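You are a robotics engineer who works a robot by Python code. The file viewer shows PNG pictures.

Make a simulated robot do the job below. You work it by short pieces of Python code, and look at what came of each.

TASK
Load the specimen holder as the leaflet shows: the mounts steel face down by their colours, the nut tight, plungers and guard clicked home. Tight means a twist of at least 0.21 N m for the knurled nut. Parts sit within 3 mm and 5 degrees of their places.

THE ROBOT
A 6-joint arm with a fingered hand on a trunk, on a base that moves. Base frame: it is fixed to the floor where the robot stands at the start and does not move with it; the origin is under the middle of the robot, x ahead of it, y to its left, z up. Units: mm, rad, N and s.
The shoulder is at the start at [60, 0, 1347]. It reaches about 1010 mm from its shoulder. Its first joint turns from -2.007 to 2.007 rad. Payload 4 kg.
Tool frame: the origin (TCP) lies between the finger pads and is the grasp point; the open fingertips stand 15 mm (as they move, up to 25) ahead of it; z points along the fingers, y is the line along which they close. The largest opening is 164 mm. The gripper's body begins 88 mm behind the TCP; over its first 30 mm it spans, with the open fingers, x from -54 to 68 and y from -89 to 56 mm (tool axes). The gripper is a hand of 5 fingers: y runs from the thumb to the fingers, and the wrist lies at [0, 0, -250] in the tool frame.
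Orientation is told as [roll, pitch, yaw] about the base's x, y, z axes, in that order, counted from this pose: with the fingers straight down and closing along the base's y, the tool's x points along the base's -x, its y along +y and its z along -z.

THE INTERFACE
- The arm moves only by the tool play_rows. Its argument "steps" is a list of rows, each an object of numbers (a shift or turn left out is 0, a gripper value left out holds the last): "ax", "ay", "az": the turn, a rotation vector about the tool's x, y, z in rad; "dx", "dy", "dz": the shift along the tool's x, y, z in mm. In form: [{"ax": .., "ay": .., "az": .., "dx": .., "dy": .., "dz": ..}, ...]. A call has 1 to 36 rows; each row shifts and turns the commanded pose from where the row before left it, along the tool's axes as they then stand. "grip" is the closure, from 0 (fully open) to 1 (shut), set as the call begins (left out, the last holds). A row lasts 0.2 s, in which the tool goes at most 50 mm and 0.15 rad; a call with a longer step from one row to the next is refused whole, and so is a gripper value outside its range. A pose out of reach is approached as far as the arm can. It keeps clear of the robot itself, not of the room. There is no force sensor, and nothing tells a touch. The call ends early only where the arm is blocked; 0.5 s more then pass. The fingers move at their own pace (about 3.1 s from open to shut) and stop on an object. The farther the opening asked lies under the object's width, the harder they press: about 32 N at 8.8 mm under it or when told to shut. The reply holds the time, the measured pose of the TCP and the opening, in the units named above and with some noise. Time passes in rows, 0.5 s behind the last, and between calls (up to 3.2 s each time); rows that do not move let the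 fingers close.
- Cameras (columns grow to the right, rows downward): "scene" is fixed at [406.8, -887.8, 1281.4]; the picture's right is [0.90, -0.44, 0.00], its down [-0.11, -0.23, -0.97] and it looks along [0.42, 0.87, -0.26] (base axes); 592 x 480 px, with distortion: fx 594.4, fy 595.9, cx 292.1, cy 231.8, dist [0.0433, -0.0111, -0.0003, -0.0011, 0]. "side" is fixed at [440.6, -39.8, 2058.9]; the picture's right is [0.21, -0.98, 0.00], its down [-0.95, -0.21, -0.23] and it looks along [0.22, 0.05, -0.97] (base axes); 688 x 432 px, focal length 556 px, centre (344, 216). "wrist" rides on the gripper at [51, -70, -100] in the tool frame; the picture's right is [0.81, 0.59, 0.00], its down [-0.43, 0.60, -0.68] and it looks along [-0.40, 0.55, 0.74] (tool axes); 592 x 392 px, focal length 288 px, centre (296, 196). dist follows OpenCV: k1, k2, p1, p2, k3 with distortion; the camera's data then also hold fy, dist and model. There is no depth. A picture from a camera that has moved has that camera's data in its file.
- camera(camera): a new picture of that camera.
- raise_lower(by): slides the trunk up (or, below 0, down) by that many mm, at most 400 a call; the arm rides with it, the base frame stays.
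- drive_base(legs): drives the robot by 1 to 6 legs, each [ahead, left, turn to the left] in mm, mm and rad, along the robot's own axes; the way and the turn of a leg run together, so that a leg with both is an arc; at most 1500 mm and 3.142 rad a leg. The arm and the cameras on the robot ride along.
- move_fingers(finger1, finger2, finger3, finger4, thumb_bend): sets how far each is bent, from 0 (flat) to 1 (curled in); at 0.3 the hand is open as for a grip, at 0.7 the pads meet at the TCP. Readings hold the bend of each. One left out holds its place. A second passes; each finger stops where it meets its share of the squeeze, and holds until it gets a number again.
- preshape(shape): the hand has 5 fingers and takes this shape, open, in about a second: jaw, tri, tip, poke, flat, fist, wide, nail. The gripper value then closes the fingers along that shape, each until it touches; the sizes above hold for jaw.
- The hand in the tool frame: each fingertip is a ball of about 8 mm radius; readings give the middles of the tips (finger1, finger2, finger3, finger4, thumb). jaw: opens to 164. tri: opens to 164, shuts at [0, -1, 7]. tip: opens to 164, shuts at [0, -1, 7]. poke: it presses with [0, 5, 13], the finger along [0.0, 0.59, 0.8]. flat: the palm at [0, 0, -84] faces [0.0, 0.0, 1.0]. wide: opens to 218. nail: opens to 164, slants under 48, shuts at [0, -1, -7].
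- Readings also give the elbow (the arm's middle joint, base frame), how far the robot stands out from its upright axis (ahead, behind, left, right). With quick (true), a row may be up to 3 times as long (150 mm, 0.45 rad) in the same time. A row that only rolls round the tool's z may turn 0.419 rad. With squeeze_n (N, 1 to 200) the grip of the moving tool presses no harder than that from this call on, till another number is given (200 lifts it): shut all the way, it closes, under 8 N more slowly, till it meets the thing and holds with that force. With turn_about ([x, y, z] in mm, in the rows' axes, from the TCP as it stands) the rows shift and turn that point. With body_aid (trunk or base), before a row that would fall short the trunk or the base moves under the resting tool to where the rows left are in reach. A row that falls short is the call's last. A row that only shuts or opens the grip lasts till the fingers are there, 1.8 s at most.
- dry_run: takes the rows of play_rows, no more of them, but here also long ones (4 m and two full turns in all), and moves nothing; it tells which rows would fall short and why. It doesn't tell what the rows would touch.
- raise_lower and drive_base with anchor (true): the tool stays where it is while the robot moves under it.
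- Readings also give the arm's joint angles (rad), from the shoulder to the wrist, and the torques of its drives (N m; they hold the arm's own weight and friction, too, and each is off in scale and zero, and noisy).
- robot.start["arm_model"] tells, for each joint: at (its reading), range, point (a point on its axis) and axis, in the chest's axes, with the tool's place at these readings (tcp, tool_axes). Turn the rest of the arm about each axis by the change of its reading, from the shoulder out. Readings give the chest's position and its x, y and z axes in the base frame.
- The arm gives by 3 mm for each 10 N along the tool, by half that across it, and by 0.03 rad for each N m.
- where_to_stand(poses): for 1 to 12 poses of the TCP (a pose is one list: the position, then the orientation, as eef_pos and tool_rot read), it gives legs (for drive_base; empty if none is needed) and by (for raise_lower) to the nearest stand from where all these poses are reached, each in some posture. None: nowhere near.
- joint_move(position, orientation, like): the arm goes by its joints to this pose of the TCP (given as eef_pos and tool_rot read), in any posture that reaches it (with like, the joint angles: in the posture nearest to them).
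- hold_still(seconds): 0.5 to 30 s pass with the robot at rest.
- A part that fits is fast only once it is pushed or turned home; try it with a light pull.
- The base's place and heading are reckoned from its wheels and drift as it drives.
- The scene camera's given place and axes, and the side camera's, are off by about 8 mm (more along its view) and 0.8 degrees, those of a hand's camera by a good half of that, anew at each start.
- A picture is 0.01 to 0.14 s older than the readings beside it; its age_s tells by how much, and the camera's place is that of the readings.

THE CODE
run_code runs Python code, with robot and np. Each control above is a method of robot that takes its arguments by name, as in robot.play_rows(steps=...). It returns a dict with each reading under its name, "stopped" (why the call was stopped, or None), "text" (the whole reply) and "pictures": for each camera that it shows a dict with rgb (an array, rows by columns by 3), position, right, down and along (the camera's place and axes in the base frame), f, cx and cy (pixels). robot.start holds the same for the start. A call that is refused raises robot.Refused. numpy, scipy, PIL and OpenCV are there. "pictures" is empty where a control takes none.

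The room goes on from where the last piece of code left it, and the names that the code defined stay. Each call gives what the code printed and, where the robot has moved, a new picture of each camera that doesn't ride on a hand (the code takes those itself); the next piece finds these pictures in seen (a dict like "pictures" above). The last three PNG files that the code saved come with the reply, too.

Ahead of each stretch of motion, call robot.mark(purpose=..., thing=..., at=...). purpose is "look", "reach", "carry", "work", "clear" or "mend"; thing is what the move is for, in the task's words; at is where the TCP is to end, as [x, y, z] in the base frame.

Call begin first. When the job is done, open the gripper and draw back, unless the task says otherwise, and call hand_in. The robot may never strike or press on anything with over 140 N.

Request:
begin()

```text
The code runs in /workdir/runs/start0.
time_s: 0.0
eef_pos: [503.8, -134.2, 1189.6]
tool_rot: [0.0, 0.002, 0.0]
grip_width: 164.2
shape: jaw
bend: [0.3, 0.3, 0.3, 0.3, 0.3]
fingertips: [[85.0, -27.9, 7.7], [53.4, 73.2, 6.3], [-52.4, 72.6, 7.7], [-84.4, -28.0, 7.4], [0.4, -90.4, 6.7]]
joint angles: [0.293, 0.272, 0.0, 2.012, 0.0, 0.855, -1.864]
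joint torques: [0.18, -14.6, 0.47, -7.45, -0.14, -0.1, 0.18]
elbow: [185.0, -35.9, 1675.4]
trunk travel left (down, up): [-875.0, 115.0]
robot x, y, heading: [-1.1, -2.6, -0.003]
stands out: [602.0, 308.0, 308.0, 308.0]
chest position: [1.2, 0.6, 1346.5]
chest axes: [[1.0, 0.0, -0.0012], [0.0, 1.0, -0.0004], [0.0012, 0.0004, 1.0]]
at 0 s; pictures: scene, side
```

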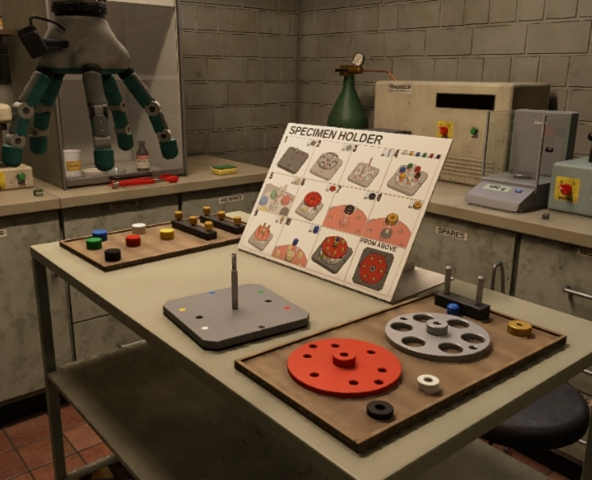

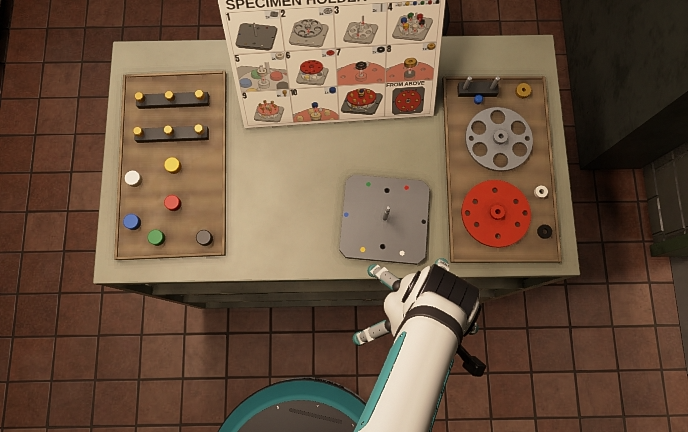

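```python
import numpy as np, cv2
from PIL import Image
s=robot.start
for k,v in s.items():
    if k not in('pictures','text'): print(k,v)
for c,p in s['pictures'].items():
    print(c,{k:v for k,v in p.items() if k!='rgb'})
def crop(rgb,x0,y0,x1,y1,sc,name):
    im=Image.fromarray(rgb[y0:y1,x0:x1]).resize((int((x1-x0)*sc),int((y1-y0)*sc)),Image.LANCZOS); im.save(name)
sc=robot.camera(camera='scene'); sd=robot.camera(camera='side'); w=robot.camera(camera='wrist')
print(w['text'])
crop(sc['pictures']['scene']['rgb'],230,115,460,310,6,'a.png')
crop(sd['pictures']['side']['rgb'],210,0,460,135,6,'b.png')
crop(w['pictures']['wrist']['rgb'],0,0,592,392,2,'c.png')
```

```text
stopped None
time_s 0.0
eef_pos [503.8, -134.2, 1189.6]
tool_rot [0.0, 0.002, 0.0]
grip_width 164.2
shape jaw
bend [0.3, 0.3, 0.3, 0.3, 0.3]
fingertips [[85.0, -27.9, 7.7], [53.4, 73.2, 6.3], [-52.4, 72.6, 7.7], [-84.4, -28.0, 7.4], [0.4, -90.4, 6.7]]
joint angles [0.293, 0.272, 0.0, 2.012, 0.0, 0.855, -1.864]
joint torques [0.18, -14.6, 0.47, -7.45, -0.14, -0.1, 0.18]
elbow [185.0, -35.9, 1675.4]
trunk travel left (down, up) [-875.0, 115.0]
robot x, y, heading [-1.1, -2.6, -0.003]
stands out [602.0, 308.0, 308.0, 308.0]
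chest position [1.2, 0.6, 1346.5]
chest axes [[1.0, 0.0, -0.0012], [0.0, 1.0, -0.0004], [0.0012, 0.0004, 1.0]]
arm_model {'at': [0.29269, 0.27279, 0.0, 2.01306, -0.00017, 0.85573, -1.86349], 'range': [[-1.95477, 1.95477], [-0.31416, 2.70526], [0.0, 0.0], [0.03491, 2.56563], [-2.86234, 2.86234], [-1.41372, 1.41372], [-3.00197, 3.00197]], 'point': [[58.5, -0.5, -99.6], [58.4, -0.5, 0.4], [85.6, -8.8, 102.3], [185.0, -38.9, 329.7], [303.0, -74.5, 274.5], [502.0, -134.3, 94.5], [502.0, -134.3, 24.5]], 'axis': [[0.0012, 0.0004, -1.0], [0.2886, 0.9575, 0.0007], [0.0, 0.0, 0.0], [0.2886, 0.9575, 0.0007], [0.7237, -0.2176, -0.6549], [0.2885, 0.9575, 0.0006], [0.0011, 0.0003, -1.0]], 'slides': [False, False, False, False, False, False, False], 'tcp': [502.2, -134.2, -155.6], 'tool_axes': [[-1.0, -0.0001, -0.0011], [-0.0001, 1.0, 0.0003], [0.0011, 0.0003, -1.0]]}
scene {'position': array([ 406.8, -887.8, 1281.4]), 'right': array([ 0.8994, -0.4371,  0.    ]), 'down': array([-0.1139, -0.2344, -0.9654]), 'along': array([ 0.4219,  0.8683, -0.2607]), 'f': 594.4, 'cx': 292.1, 'cy': 231.8, 'fy': 595.9, 'dist': array([ 0.0433, -0.0111, -0.0003, -0.0011,  0.    ]), 'model': 'radial', 'age_s': 0.104}
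wrist {'position': array([ 454.3, -203.1, 1291.3]), 'right': array([-0.8088,  0.5881,  0.0012]), 'down': array([0.4338, 0.5952, 0.6764]), 'along': array([ 0.3971,  0.5477, -0.7365]), 'f': 288.1, 'cx': 296.0, 'cy': 196.0, 'age_s': 0.11}
side {'position': array([ 440.6,  -39.8, 2058.9]), 'right': array([ 0.2136, -0.9769,  0.    ]), 'down': array([-0.9508, -0.2078, -0.2297]), 'along': array([ 0.2244,  0.049 , -0.9733]), 'f': 556.3, 'cx': 344.0, 'cy': 216.0, 'age_s': 0.102}
taken
at 0 s; pictures: a.png, b.png, c.png
```

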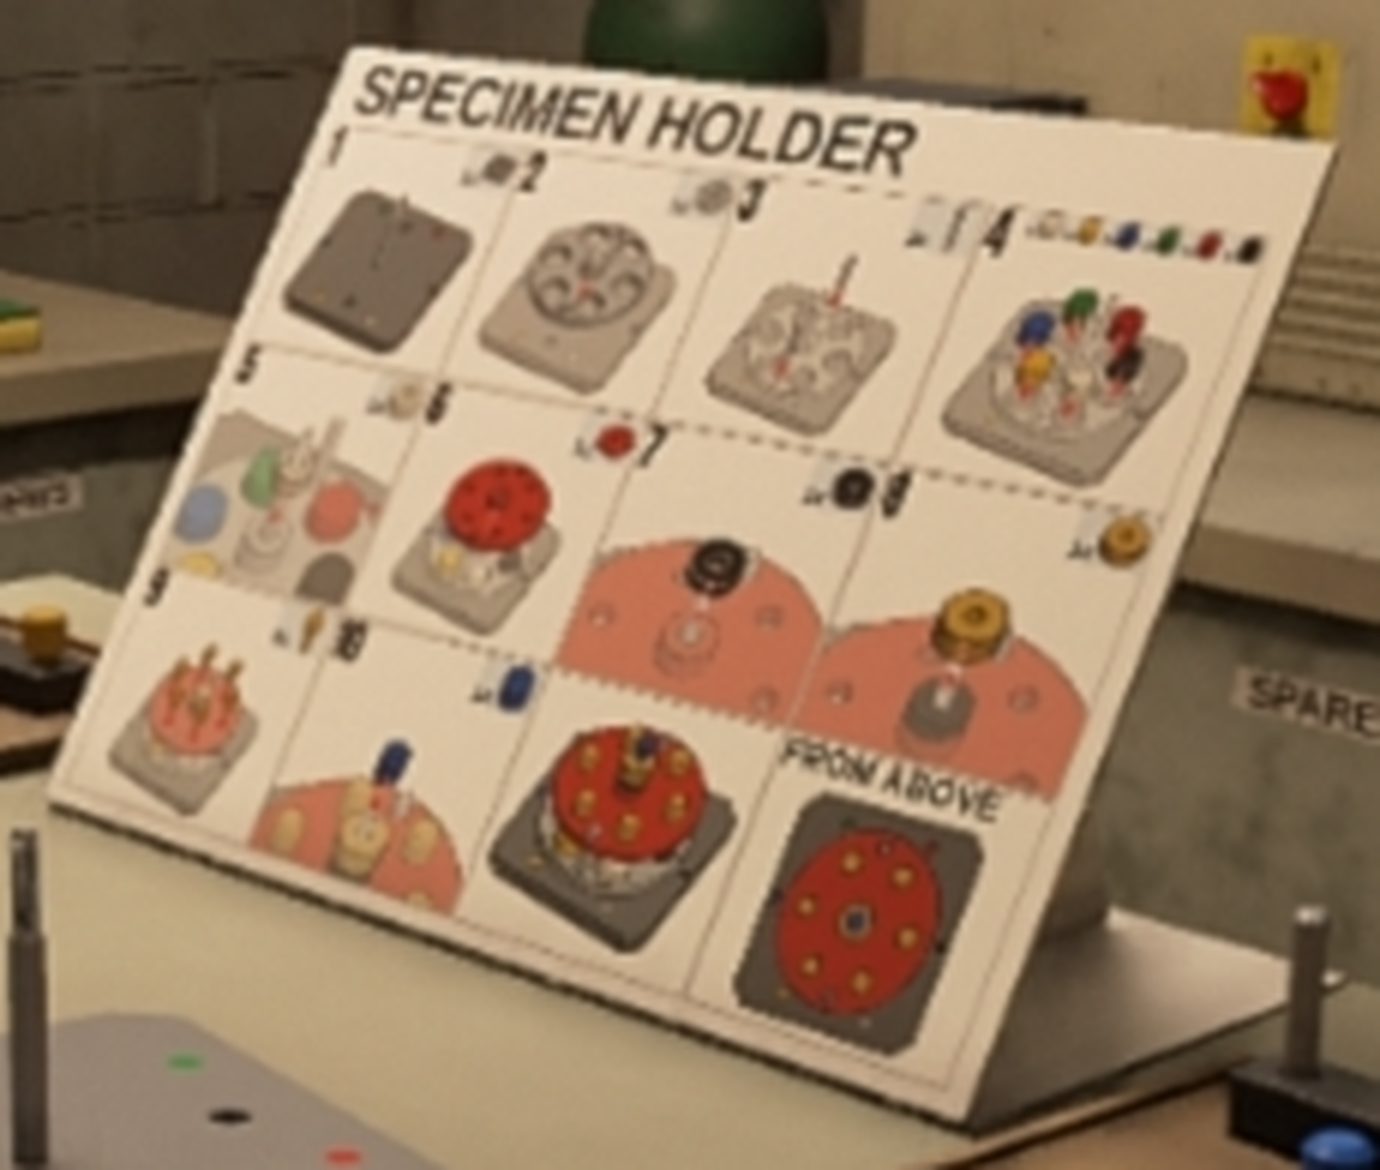

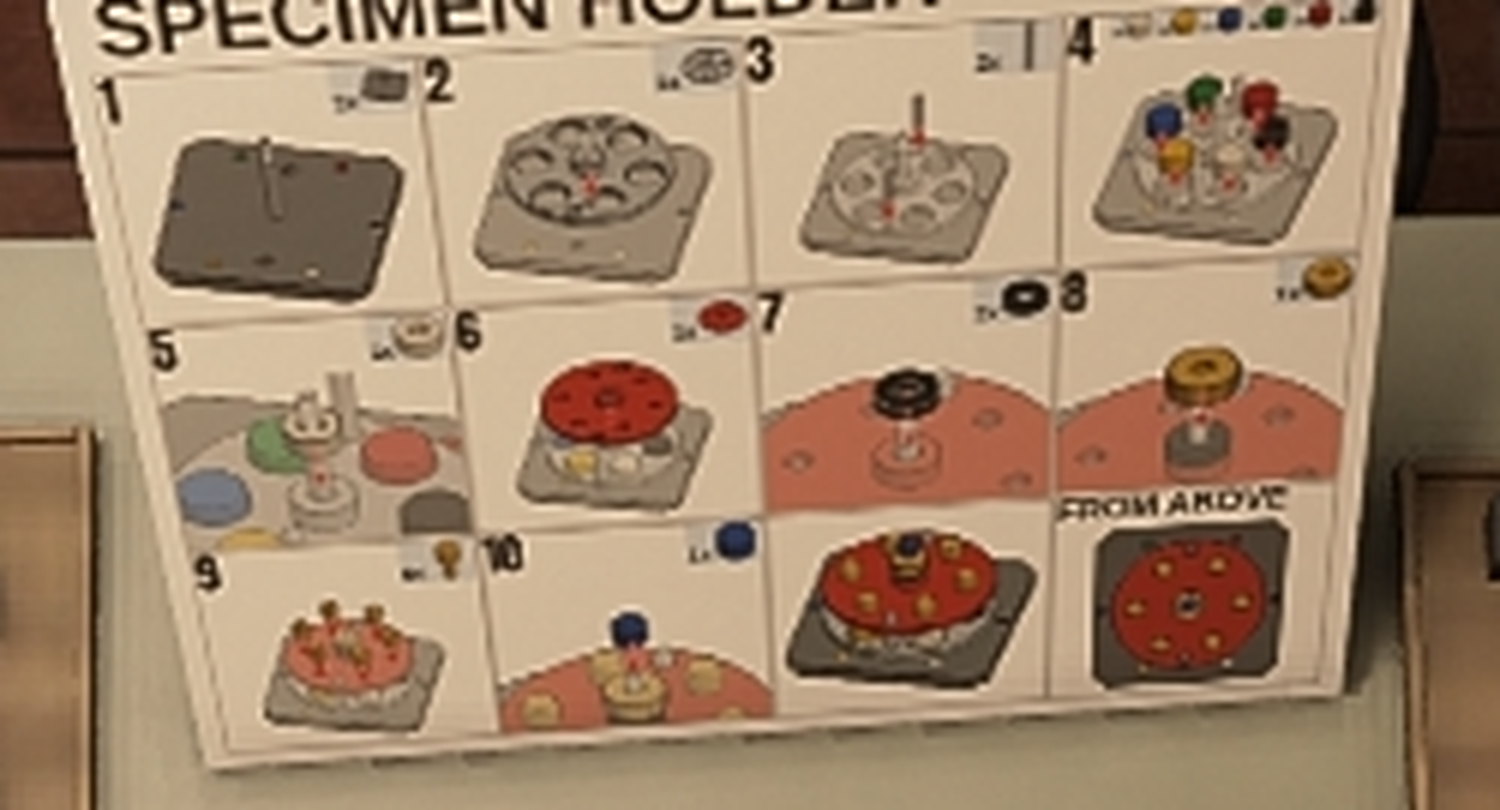

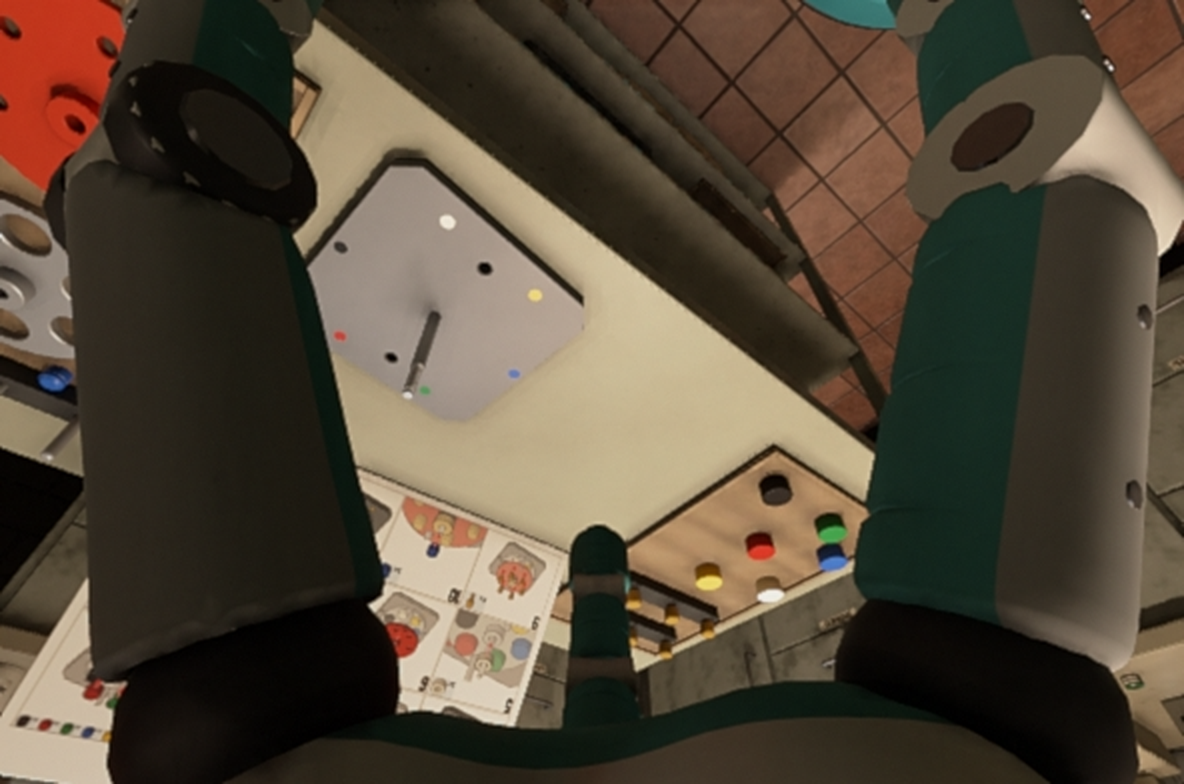

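```python
import time
def avg(cam,n=8):
    L=[robot.camera(camera=cam)['pictures'][cam] for i in range(n)]
    p=dict(L[-1]); p['rgb']=np.mean([l['rgb'].astype(float) for l in L],0).round().astype(np.uint8)
    for k in('position','right','down','along'): p[k]=np.mean([l[k] for l in L],0)
    return p
t=time.time()
SC0=avg('scene',12); SD0=avg('side',12); W0=avg('wrist',12)
print(time.time()-t)
crop(SC0['rgb'],50,190,260,280,7,'a.png')
crop(SD0['rgb'],105,65,235,270,6,'b.png')
crop(SC0['rgb'],270,250,570,440,5,'c.png')
print(robot.camera(camera='scene').keys())
```

```text
19.906709671020508
dict_keys(['stopped', 'text', 'taken', 'pictures'])
at 0 s; pictures: a.png, b.png, c.png
```

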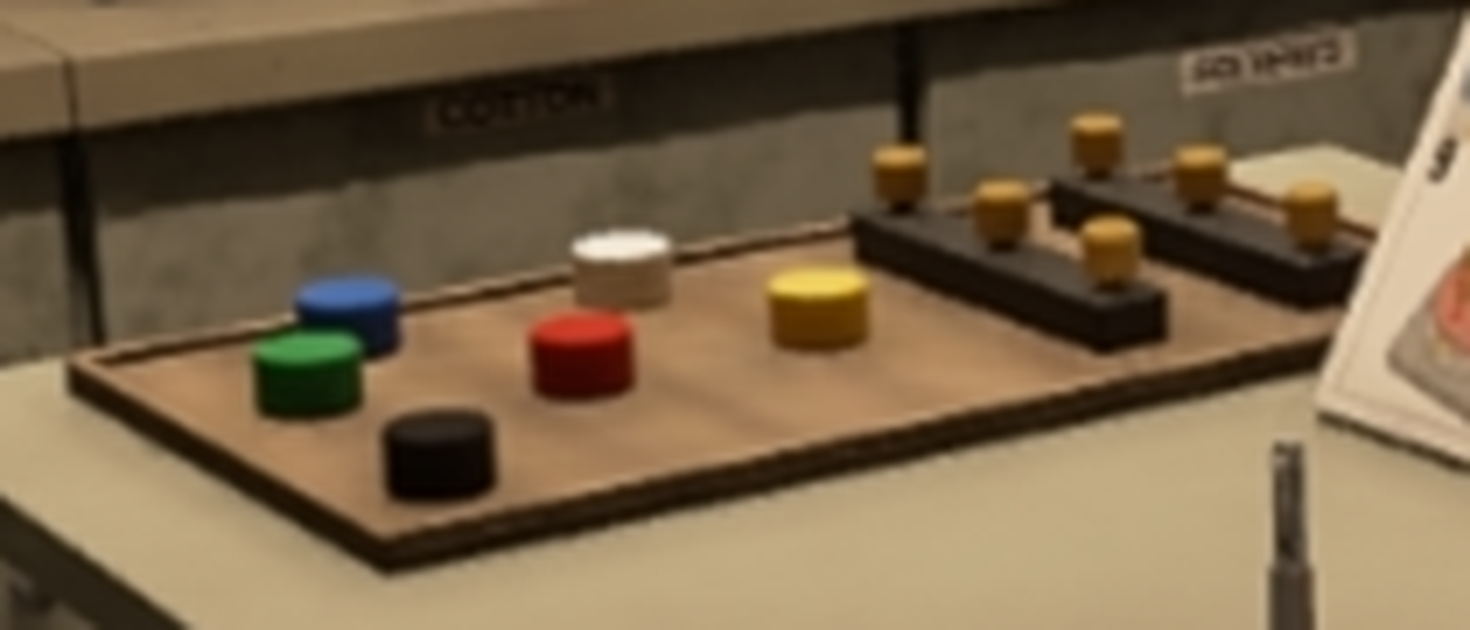

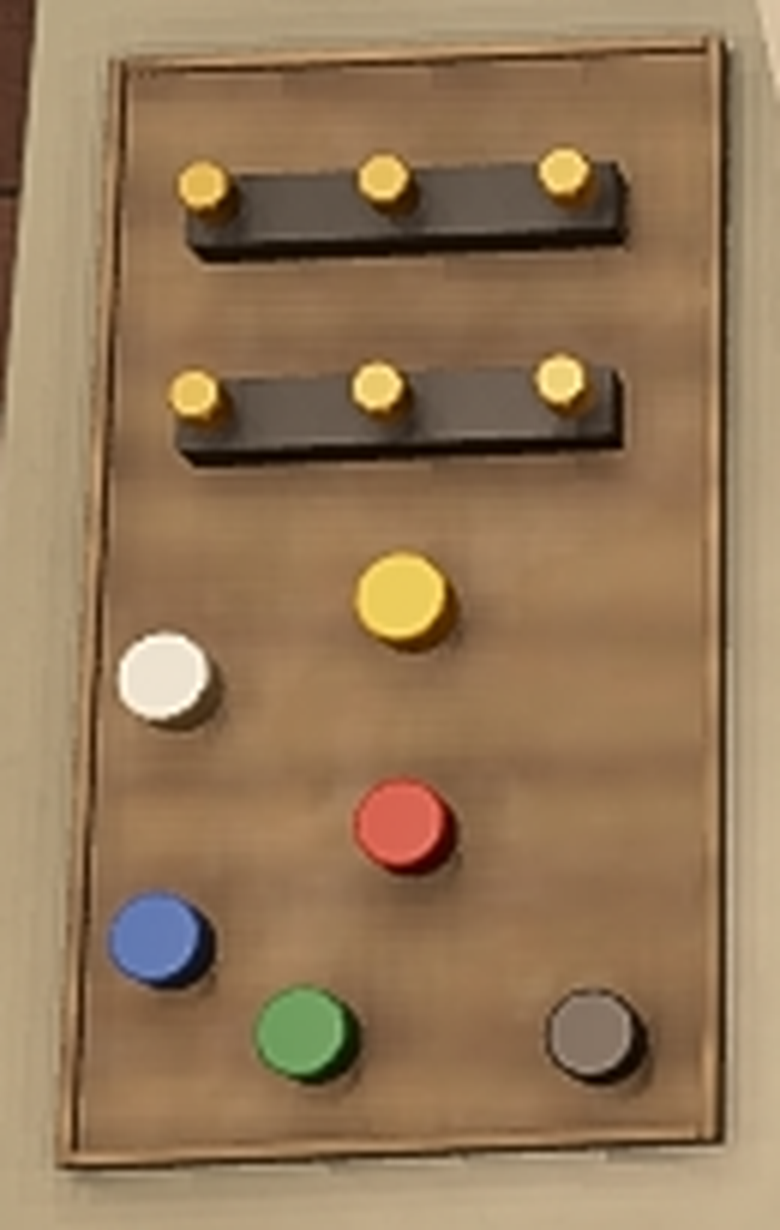

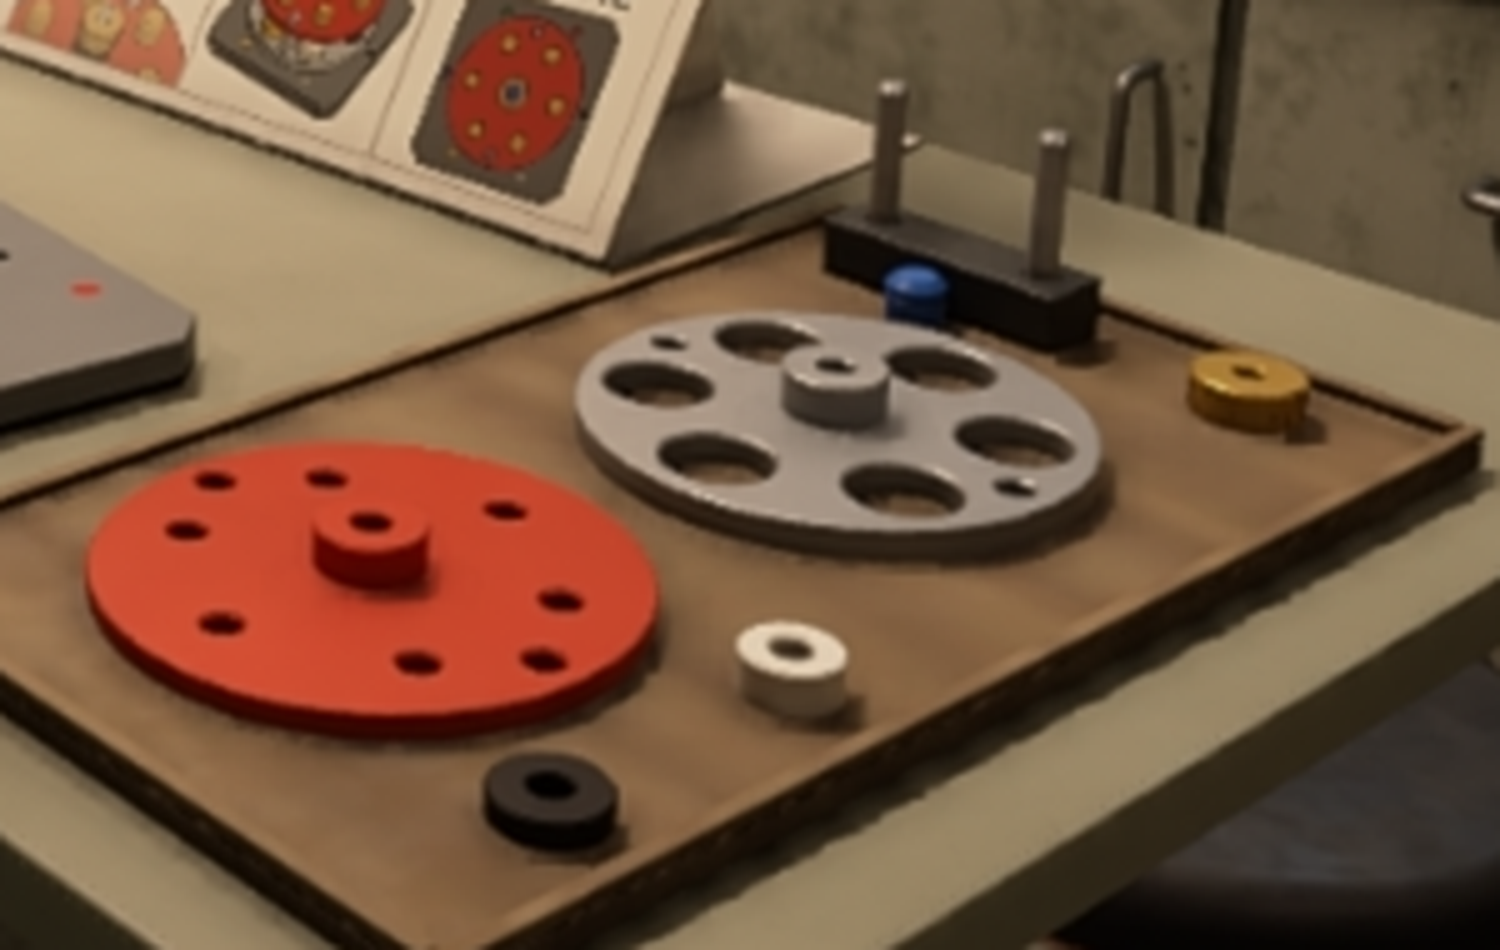

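```python
from PIL import ImageDraw
def zoom(p,x0,y0,x1,y1,sc,name,pts=None,grid=10,gain=1.0,curves=None):
    rgb=p['rgb'] if isinstance(p,dict) else p
    a=rgb[y0:y1,x0:x1].astype(float)
    if gain!=1: a=255*(a/255)**(1/gain)
    im=Image.fromarray(a.clip(0,255).astype(np.uint8)).resize((int((x1-x0)*sc),int((y1-y0)*sc)),Image.BICUBIC)
    d=ImageDraw.Draw(im)
    f=lambda u,v:((u-x0+0.5)*sc,(v-y0+0.5)*sc)
    if grid:
        for x in range((x0//grid+1)*grid,x1,grid):
            X=f(x,0)[0]; d.line([X,0,X,8],fill=(0,255,255)); d.text((X+2,8),str(x),fill=(0,255,255))
        for y in range((y0//grid+1)*grid,y1,grid):
            Y=f(0,y)[1]; d.line([0,Y,8,Y],fill=(0,255,255)); d.text((10,Y-5),str(y),fill=(0,255,255))
    if pts is not None:
        for q in pts:
            X,Y=f(q[0],q[1]); d.line([X-5,Y,X+5,Y],fill=(255,0,255)); d.line([X,Y-5,X,Y+5],fill=(255,0,255))
    if curves is not None:
        for c in curves:
            d.line([f(q[0],q[1]) for q in c],fill=(0,255,0))
    im.save(name)
zoom(SD0,330,165,440,275,10,'a.png')
zoom(SD0,440,65,570,270,6,'b.png')
zoom(SC0,155,245,320,355,8,'c.png')
```

```text
at 0 s; pictures: a.png, b.png, c.png
```

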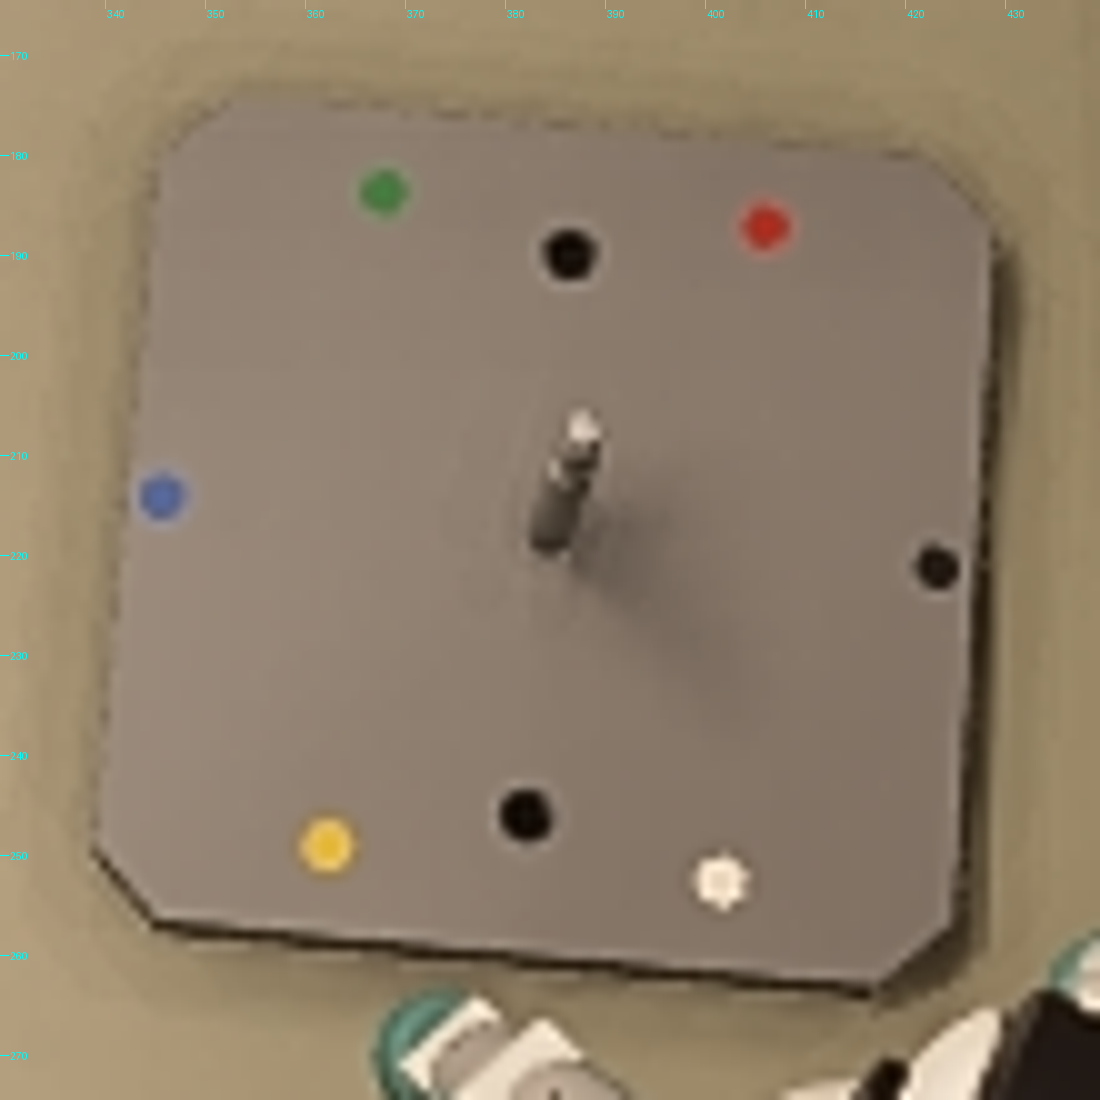

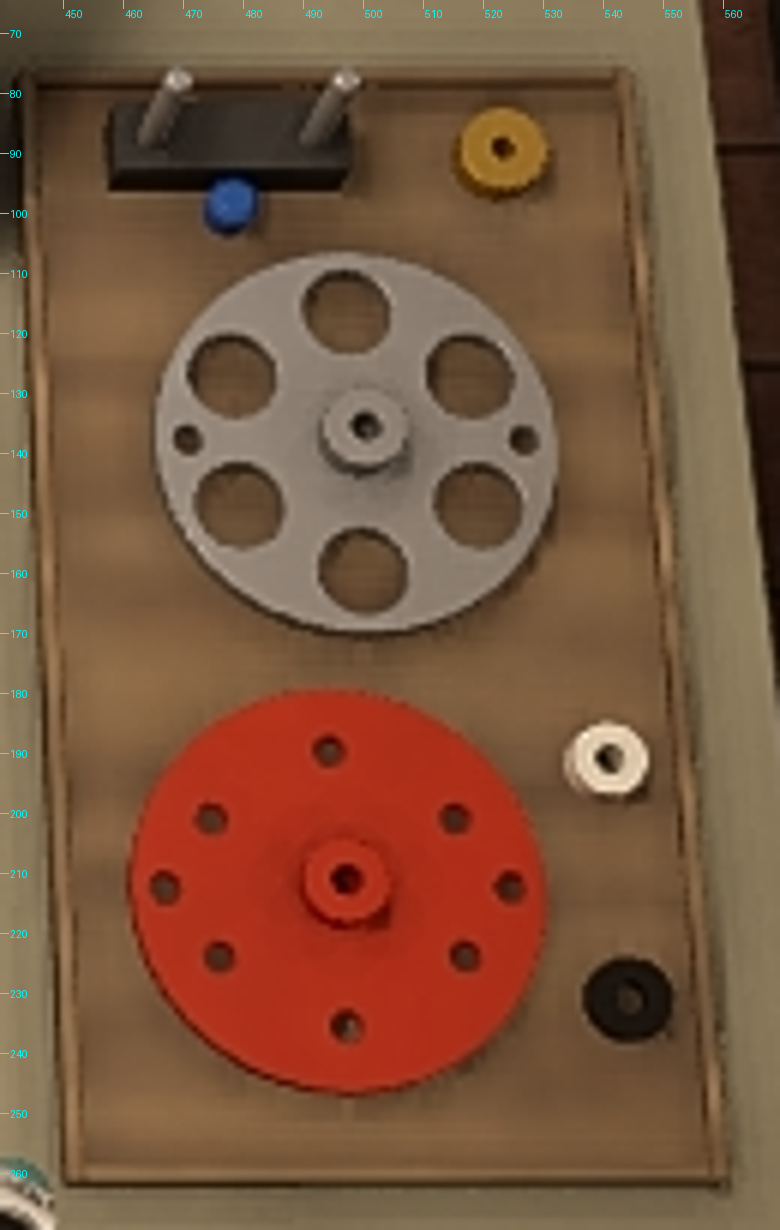

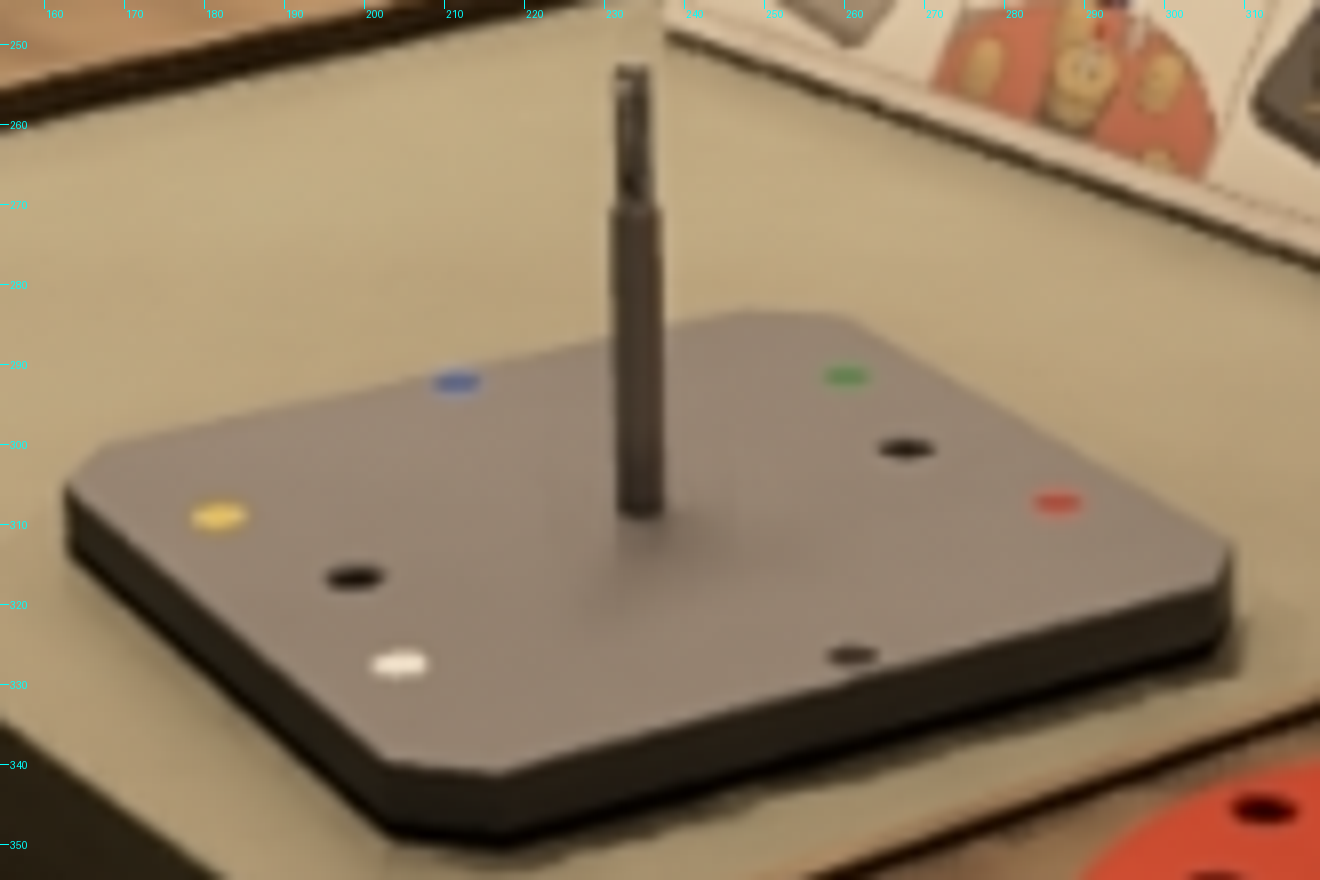

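```python
from scipy.spatial.transform import Rotation as Rot
from scipy.optimize import least_squares
def camR(p):
    R=np.array([p['right'],p['down'],p['along']],float).T
    u,_,vt=np.linalg.svd(R); return u@vt
def mk(p,d=None):
    c=dict(R=camR(p),t=np.array(p['position'],float),f=p['f'],fy=p.get('fy',p['f']),cx=p['cx'],cy=p['cy'],dist=p.get('dist',None))
    if c['dist'] is None: c['cx']-=0.5; c['cy']-=0.5
    if d is not None:
        c['t']=c['t']+c['R']@d[:3]; c['R']=c['R']@Rot.from_rotvec(d[3:6]).as_matrix()
    return c
def proj(c,P):
    P=np.asarray(P,float); q=(P-c['t'])@c['R']; x=q[...,0]/q[...,2]; y=q[...,1]/q[...,2]
    if c['dist'] is not None:
        k1,k2,p1,p2,k3=c['dist']; r=x*x+y*y; g=1+k1*r+k2*r*r+k3*r**3
        x,y=x*g+2*p1*x*y+p2*(r+2*x*x), y*g+p1*(r+2*y*y)+2*p2*x*y
    return np.stack([c['f']*x+c['cx'],c['fy']*y+c['cy']],-1)
def ray(c,uv):
    x=(uv[0]-c['cx'])/c['f']; y=(uv[1]-c['cy'])/c['fy']
    if c['dist'] is not None:
        x,y=cv2.undistortPoints(np.array([[[x,y]]]),np.eye(3),np.array(c['dist']))[0,0]
    d=c['R']@np.array([x,y,1]); return d/np.linalg.norm(d)
def onz(c,uv,z):
    d=ray(c,uv); return c['t']+d*(z-c['t'][2])/d[2]
def tri(obs):
    A=np.zeros((3,3));b=np.zeros(3)
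    for c,uv in obs:
        d=ray(c,uv); M=np.eye(3)-np.outer(d,d); A+=M;b+=M@c['t']
    return np.linalg.solve(A,b)
def blob(p,uv,rx,ry=None):
    ry=ry or rx
    rgb=p['rgb'].astype(float); u,v=uv
    for it in range(4):
        x0=int(u-rx-3);y0=int(v-ry-3)
        yy,xx=np.mgrid[y0:int(v+ry+5),x0:int(u+rx+5)]
        a=rgb[yy,xx]; r=np.hypot((xx-u)/rx,(yy-v)/ry)
        ring=(r>1)&(np.hypot((xx-u)/(rx+1.5),(yy-v)/(ry+1.5))<1)
        bg=np.median(a[ring],0); fg=a[r<=max(0.35,r.min()+1e-6)].mean(0)
        w=((a-bg)@(fg-bg))/((fg-bg)@(fg-bg)); w=np.clip(w,0,1)*(r<=1); w[w<0.12]=0
        u=(w*xx).sum()/w.sum(); v=(w*yy).sum()/w.sum()
    return np.array([u,v])
def z2p(X,Y,x0,y0,sc): return np.array([X/sc+x0-0.5,Y/sc+y0-0.5])
O={}
def add(cam,name,uv): O.setdefault(name,{})[cam]=np.array(uv,float)
for n,a,b,w in [('dg',(383,191),(846,376),(425,391)),('dr',(765,227),(1057,503),(340,336)),('db',(162,496),(456,382),(514,374)),('dk',(937,567),(852,656),(340,247)),('dy',(327,845),(219,516),(535,295)),('dw',(721,882),(399,664),(447,222)),('hF',(569,254),(906,449),(391,357)),('hN',(526,815),(355,578),(485,268))]:
    add('side',n,blob(SD0,z2p(*a,330,165,10),4)); add('scene',n,blob(SC0,z2p(*b,155,245,8),5,2.8)); add('w0',n,blob(W0,z2p(*w,0,0,2),5))
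add('side','post',z2p(583,425,330,165,10)); add('scene','post',z2p(631,68,155,245,8)); add('w0','post',z2p(407.5,395,0,0,2))
# right tray
for n,a,b,rr in [('r_hub',(346,879),(370,521),1),('r_pL',(165,887),(215,481),1),('r_pR',(510,887),(543,660),1),('r_0',(329,750),(505,510),1),('r_1',(211,819),(326,478),1),('r_2',(219,957),(186,530),1),('r_3',(347,1026),(221,623),1),('r_4',(465,957),(417,663),1),('r_5',(455,819),(561,600),1),
  ('g_hub',(366,426),(835,365),1),('g_pL',(188,439),(668,343),1),('g_pR',(524,439),(1015,487),1),('nut',(503,147),(1247,372),1),('spacer',(610,758),(790,649),1),('washer',(629,999),(550,784),0),('pinL',(179,78),(893,86),0),('pinR',(347,78),(1054,136),0)]:
    a=z2p(*a,440,65,6); b=z2p(*b,270,250,5)
    if rr: a=blob(SD0,a,4); b=blob(SC0,b,6,3.2)
    add('side',n,a); add('scene',n,b)
for n,a,b,w in [('my',(402,596),(818,283),(708,573)),('mw',(163,675),(621,245),(770,595)),('mr',(401,823),(582,328),(761,543)),('mb',(156,936),(348,292),(832,557)),('mg',(302,1031),(308,347),(832,527)),('mk',(591,1032),(439,426),(776,488)),
  ('p0',(203,185),(1097,121),None),('p1',(383,178),(1200,154),None),('p2',(564,172),(1311,192),None),('p3',(195,393),(900,154),None),('p4',(378,386),(1001,190),None),('p5',(561,378),(1111,227),None)]:
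    add('side',n,z2p(*a,105,65,6)); add('scene',n,z2p(*b,50,190,7))
zoom(W0,290,215,440,345,8,'a.png')
zoom(W0,140,65,300,220,7,'b.png',pts=[o['w0'] for o in O.values() if 'w0' in o])
cs={'side':mk(SD0),'scene':mk(SC0),'w0':mk(W0)}
for n,o in O.items():
    P=tri([(cs[c],uv) for c,uv in o.items()]); print(n,P.round(1),[(proj(cs[c],P)-uv).round(1) for c,uv in o.items()])
```

```text
dg [774.8 -16.3 921.9] [array([-1.7,  2.8]), array([2.3, 0. ]), array([-1.6,  1.2])]
dr [785.7 -96.5 920.9] [array([-1.9,  2.4]), array([2.1, 0. ]), array([-2.1,  1. ])]
db [699.3  15.8 921.8] [array([-1.7,  3. ]), array([2., 0.]), array([-2.2,  1.2])]
dk [ 721.  -146.5  919.8] [array([-1.9,  2.3]), array([1.9, 0. ]), array([-2.7,  0.8])]
dy [634.  -34.1 922.5] [array([-1.5,  3.1]), array([2.1, 0. ]), array([-2.3,  1.4])]
dw [ 644.6 -114.8  921.9] [array([-1.5,  2.9]), array([2.2, 0. ]), array([-2.4,  1.5])]
hF [770.2 -57.1 920.9] [array([-1.9,  2.7]), array([2.1, 0.1]), array([-2.1,  1.1])]
hN [649.3 -72.9 921.6] [array([-1.5,  3. ]), array([2.2, 0. ]), array([-2.3,  1.5])]
post [ 710.3  -65.  1011.7] [array([-1.9,  3. ]), array([2.3, 0.3]), array([-2.6,  1.6])]
r_hub [ 773.9 -292.4  933.2] [array([-1.1,  1.6]), array([ 3. , -1.1])]
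r_pL [ 760.4 -233.3  921.8] [array([-1.1,  1.8]), array([ 3. , -1.1])]
r_pR [ 787.2 -351.6  920.6] [array([-1.1,  1.5]), array([ 3. , -1.1])]
r_0 [ 822.3 -281.6  921.2] [array([-1.2,  1.7]), array([ 2.9, -1.1])]
r_1 [ 788.5 -245.   921.6] [array([-1.1,  1.7]), array([ 3. , -1.1])]
r_2 [ 739.9 -256.   921.8] [array([-1. ,  1.8]), array([ 3.1, -1.1])]
r_3 [ 725.4 -302.9  921.2] [array([-1. ,  1.7]), array([ 3.2, -1.1])]
r_4 [ 759.1 -339.7  920.7] [array([-1.1,  1.6]), array([ 3.1, -1.1])]
r_5 [ 807.6 -329.   920.9] [array([-1.1,  1.6]), array([ 3. , -1.1])]
g_hub [ 939.  -272.3  937.1] [array([-1.4,  1.7]), array([ 2.9, -1.2])]
g_pL [ 925.7 -213.2  923.5] [array([-1.4,  1.8]), array([ 2.9, -1.2])]
g_pR [ 952.3 -331.6  922.6] [array([-1.4,  1.6]), array([ 3.1, -1.3])]
nut [1062.5 -307.1  925.6] [array([-1.6,  1.6]), array([ 3.1, -1.3])]
spacer [ 840.1 -377.9  924.3] [array([-1.1,  1.4]), array([ 2.9, -1.1])]
washer [ 757.  -397.8  920.7] [array([-0.9,  1.3]), array([ 2.7, -1. ])]
pinL [1035.2 -179.3  979.2] [array([-1.5,  1.8]), array([ 2.7, -1.2])]
pinR [1048.5 -237.2  978.5] [array([-1.5,  1.7]), array([ 2.7, -1.3])]
my [724.4 397.2 937.8] [array([-1.3,  2.9]), array([ 3. , -0.7])]
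mw [678.  470.4 938.6] [array([-1.3,  3.1]), array([ 3.1, -0.6])]
mr [645.  373.8 938.1] [array([-1.1,  2.8]), array([ 3. , -0.6])]
mb [587.6 444.3 939.1] [array([-1.2,  3.2]), array([ 3.3, -0.5])]
mg [566.8 385.8 938.5] [array([-1.1,  3. ]), array([ 3.3, -0.5])]
mk [588.1 289.7 937.1] [array([-1.1,  2.9]), array([ 3.2, -0.6])]
p0 [852.3 502.8 957.3] [array([-1.3,  2.8]), array([ 2.6, -0.7])]
p1 [869.  441.1 956.7] [array([-1.3,  2.8]), array([ 2.6, -0.8])]
p2 [885.9 379.2 955. ] [array([-1.3,  2.7]), array([ 2.6, -0.8])]
p3 [775.7 482.  957.3] [array([-1.3,  3. ]), array([ 2.8, -0.7])]
p4 [792.4 420.3 956.4] [array([-1.3,  2.9]), array([ 2.8, -0.8])]
p5 [809.7 358.4 955.9] [array([-1.3,  2.7]), array([ 2.7, -0.8])]
at 0 s; pictures: a.png, b.png
```

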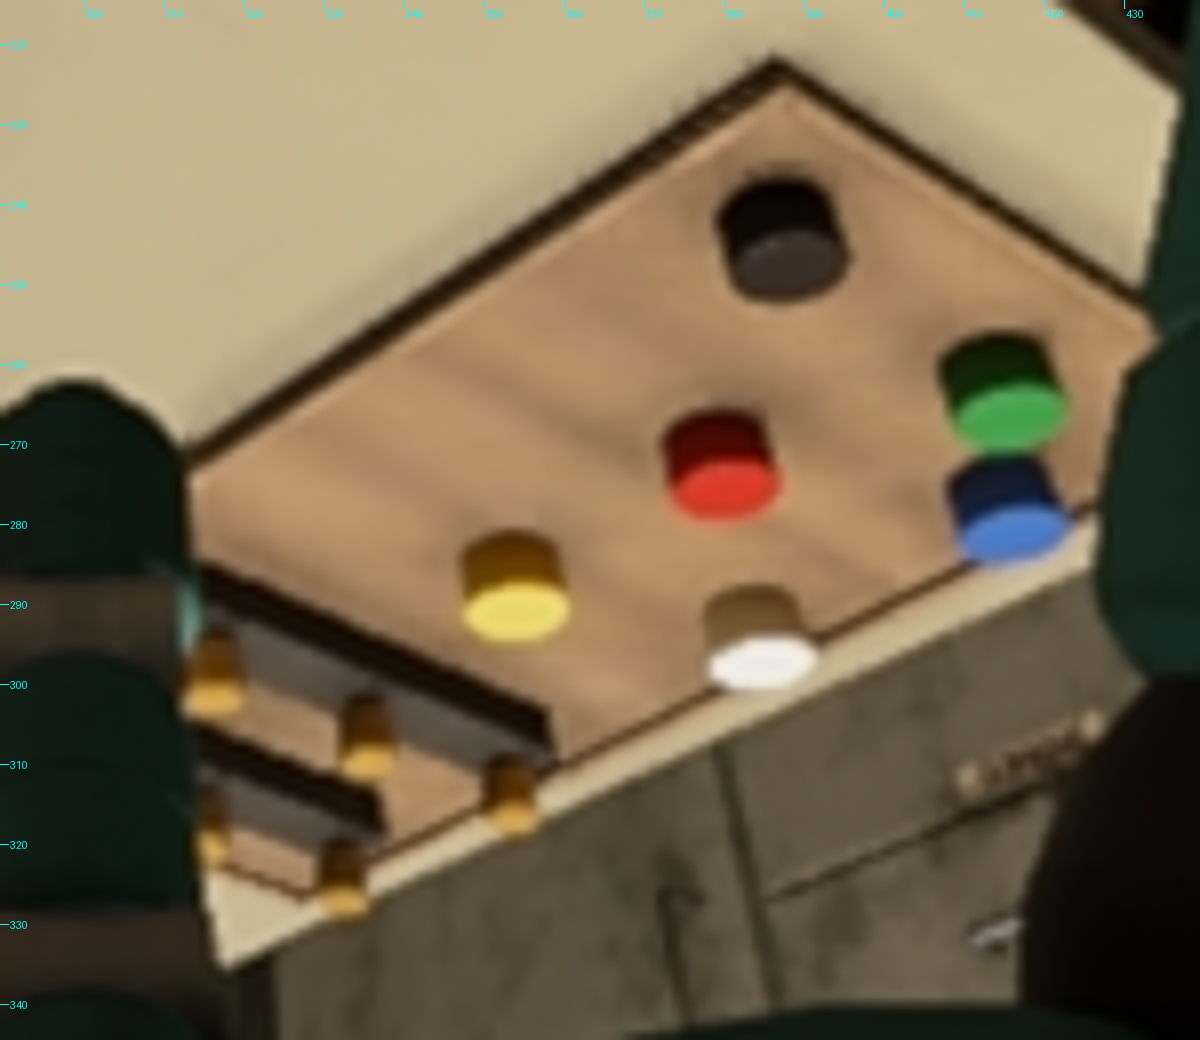

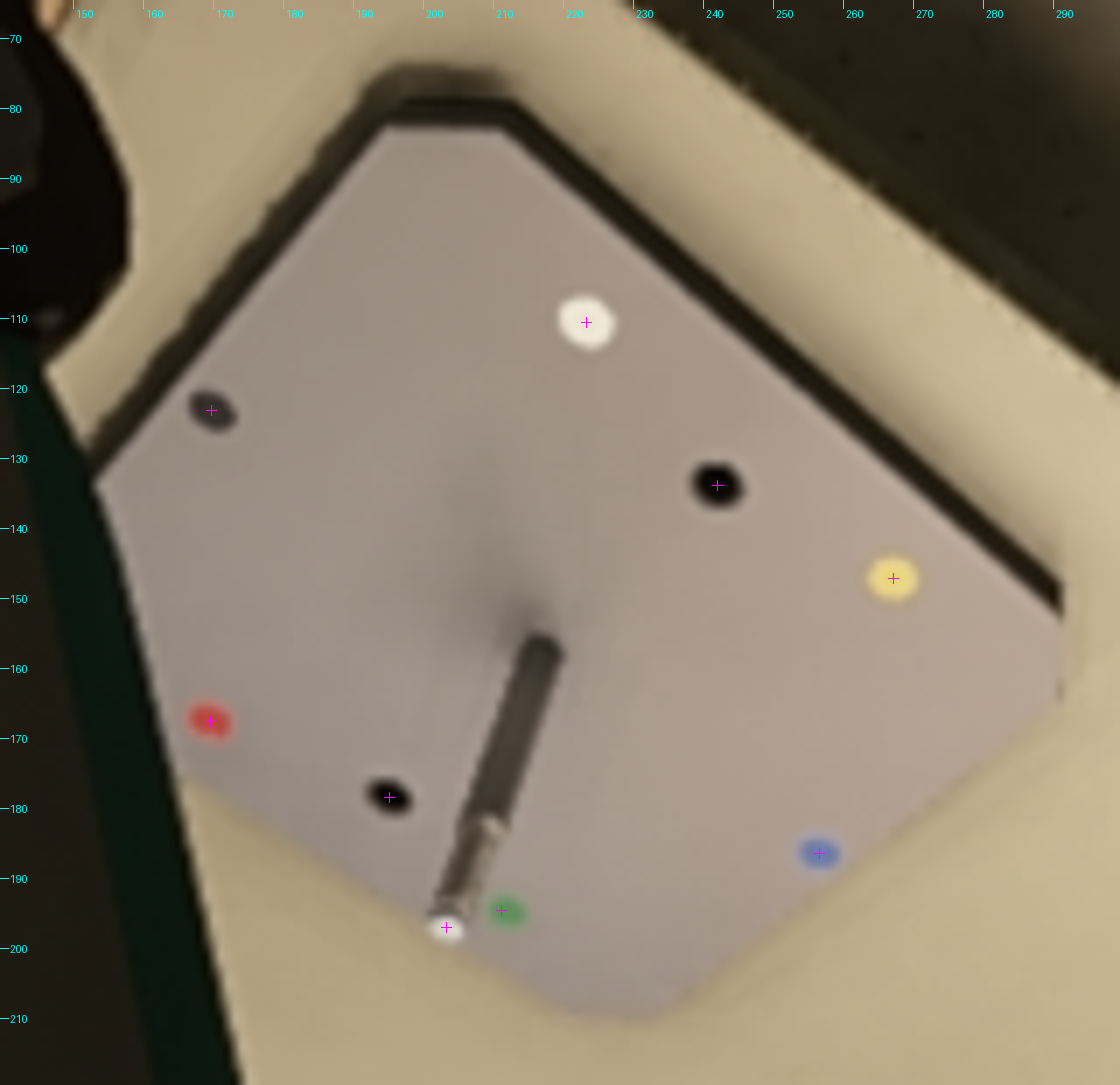

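```python
for n,w in [('my',(517,611)),('mw',(762,663)),('mr',(727,490)),('mb',(1013,535)),('mg',(1011,417)),('mk',(789,265)),('p3',(516,820)),('p4',(370,762)),('p5',(215,698)),('p1',(345,903))]:
    add('w0',n,z2p(*w,290,215,8))
O['dg']['w0']=z2p(507,912,140,65,7)
for i in range(5):
    r=robot.camera(camera='wrist'); p=r['pictures']['wrist']; print(p['position'],p['right'],p['down'],p['along'],r['taken'])
groups={'base':['dg','dr','db','dk','dy','dw','hF','hN'],'red':['r_pL','r_pR']+['r_%d'%i for i in range(6)],'m':['my','mw','mr','mb','mg','mk'],'p':['p%d'%i for i in range(6)],'g':['g_pL','g_pR'],'pin':['pinL','pinR']}
def BA0():
    names=list(O); P0=np.array([tri([(cs[c],uv) for c,uv in O[n].items()]) for n in names])
    def un(x):
        return {'side':mk(SD0,x[0:6]),'scene':mk(SC0,x[6:12]),'w0':mk(W0,x[12:18])},dict(zip(names,x[18:].reshape(-1,3)))
    def res(x):
        C,P=un(x); r=[]
        for n in names:
            for c,uv in O[n].items(): r+=list((proj(C[c],P[n])-uv)/0.2)
        for g in groups.values():
            z=np.array([P[n][2] for n in g]); r+=list((z-z.mean())/0.1)
        r+=list(x[0:6]/[5,5,8,.008,.008,.008])+list(x[6:12]/[5,5,8,.008,.008,.008])+list(x[12:18]/[3,3,4,.005,.005,.005])
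        return np.array(r)
    s=least_squares(res,np.r_[np.zeros(18),P0.ravel()],x_scale='jac',loss='soft_l1'); print(s.cost,s.x[:18].round(4))
    return un(s.x)
C,PT=BA0()
for n in O: print(n,PT[n].round(1),[(proj(C[c],PT[n])-uv).round(1) for c,uv in O[n].items()])
```

```text
[ 454.3 -203.1 1291.3] [-0.8088  0.5881  0.0012] [0.4338 0.5952 0.6764] [ 0.3971  0.5477 -0.7365] 
[ 454.3 -203.1 1291.3] [-0.8088  0.5881  0.0012] [0.4338 0.5952 0.6764] [ 0.3971  0.5477 -0.7365] 
[ 454.3 -203.1 1291.3] [-0.8088  0.5881  0.0012] [0.4338 0.5952 0.6764] [ 0.3971  0.5477 -0.7365] 
[ 454.3 -203.1 1291.3] [-0.8088  0.5881  0.0012] [0.4338 0.5952 0.6764] [ 0.3971  0.5477 -0.7365] 
[ 454.3 -203.1 1291.3] [-0.8088  0.5881  0.0012] [0.4338 0.5952 0.6764] [ 0.3971  0.5477 -0.7365] 
140.29902734778386 [-3.3811e+00  4.9202e+00 -9.5860e-01 -3.9000e-03  1.1000e-03 -8.5000e-03
 -3.8330e-01  2.1300e-02 -2.3500e-02 -3.9000e-03  1.9000e-03 -8.9000e-03
 -2.1080e+00  3.3700e-01  1.4100e-01  5.9000e-03 -2.4000e-03  1.3000e-03]
dg [772.9 -17.7 917.9] [array([-0.,  0.]), array([0.1, 0.1]), array([ 0.1, -0. ])]
dr [783.8 -98.8 917.9] [array([ 0.1, -0. ]), array([0.1, 0.1]), array([0.2, 0. ])]
db [697.5  13.7 917.9] [array([ 0.1, -0. ]), array([-0. , -0.2]), array([-0., -0.])]
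dk [ 719.1 -149.   917.9] [array([-0.2, -0.2]), array([-0.3, -0.5]), array([-0.5, -0.1])]
dy [632.4 -36.  917.9] [array([-0.1,  0. ]), array([-0.,  0.]), array([-0.1, -0. ])]
dw [ 643.1 -117.1  917.9] [array([-0.1,  0.1]), array([0.1, 0.2]), array([-0.,  0.])]
hF [768.1 -59.5 917.9] [array([0.1, 0.1]), array([ 0.1, -0. ]), array([0.1, 0.1])]
hN [647.6 -75.2 917.9] [array([0. , 0.1]), array([ 0. , -0.1]), array([-0.,  0.])]
post [ 708.3  -67.1 1008.6] [array([-0. ,  0.3]), array([ 0.5, -0.1]), array([ 0.1, -0. ])]
r_hub [ 771.5 -294.   930.1] [array([-0.,  0.]), array([ 0., -0.])]
r_pL [ 757.8 -234.9  918.2] [array([0., 0.]), array([ 0., -0.])]
r_pR [ 785.1 -353.3  918.2] [array([ 0.1, -0.1]), array([-0.,  0.])]
r_0 [ 820.  -283.   918.2] [array([-0., -0.]), array([-0.,  0.])]
r_1 [ 786.1 -246.5  918.2] [array([0., 0.]), array([-0., -0.])]
r_2 [ 737.5 -257.6  918.2] [array([-0.,  0.]), array([0., 0.])]
r_3 [ 723.  -304.9  918.2] [array([-0. ,  0.1]), array([ 0., -0.])]
r_4 [ 756.9 -341.5  918.2] [array([ 0., -0.]), array([-0., -0.])]
r_5 [ 805.5 -330.5  918.2] [array([-0., -0.]), array([-0.,  0.])]
g_hub [ 936.9 -272.9  934.1] [array([-0.,  0.]), array([ 0., -0.])]
g_pL [ 923.4 -213.8  920.1] [array([-0. ,  0.1]), array([ 0. , -0.1])]
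g_pR [ 950.4 -332.3  920.1] [array([-0.1,  0.1]), array([0.1, 0. ])]
nut [1060.7 -307.2  923.2] [array([-0.,  0.]), array([ 0., -0.])]
spacer [ 838.2 -379.4  922.2] [array([ 0.1, -0.1]), array([-0.1,  0. ])]
washer [ 755.3 -399.7  918.6] [array([ 0.1, -0.4]), array([-0.1,  0. ])]
pinL [1033.  -178.9  975.7] [array([-0., -0.]), array([0., 0.])]
pinR [1046.4 -237.   975.7] [array([ 0., -0.]), array([-0., -0.])]
my [720.1 399.3 928.4] [array([ 0., -0.]), array([ 0.1, -0.1]), array([ 0.1, -0. ])]
mw [673.3 472.9 928.4] [array([0., 0.]), array([ 0.1, -0.1]), array([0.1, 0. ])]
mr [640.4 375.6 928.4] [array([ 0. , -0.1]), array([-0.2,  0.1]), array([-0.1,  0. ])]
mb [582.7 446.6 928.4] [array([-0. , -0.1]), array([0.1, 0.1]), array([ 0.2, -0.1])]
mg [561.8 387.5 928.4] [array([-0.1, -0.1]), array([-0.1,  0.1]), array([-0.1, -0.1])]
mk [583.4 290.1 928.4] [array([0.1, 0. ]), array([-0.1, -0. ]), array([-0. ,  0.3])]
p0 [848.4 506.7 946.9] [array([ 0. , -0.1]), array([-0.1,  0.1])]
p1 [865.2 444.8 946.9] [array([-0.2, -0. ]), array([-0.1,  0. ]), array([-17.4,  -6.4])]
p2 [882.1 381.6 946.9] [array([0., 0.]), array([-0. , -0.3])]
p3 [771.3 485.4 946.9] [array([-0.1,  0.1]), array([-0. ,  0.1]), array([-0.3,  0.1])]
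p4 [788.4 423.  946.9] [array([0., 0.]), array([ 0.1, -0. ]), array([0.1, 0. ])]
p5 [805.8 360.5 946.9] [array([0.1, 0. ]), array([-0.,  0.]), array([0.1, 0.2])]
at 0 s; pictures: none, as the robot has not moved
```

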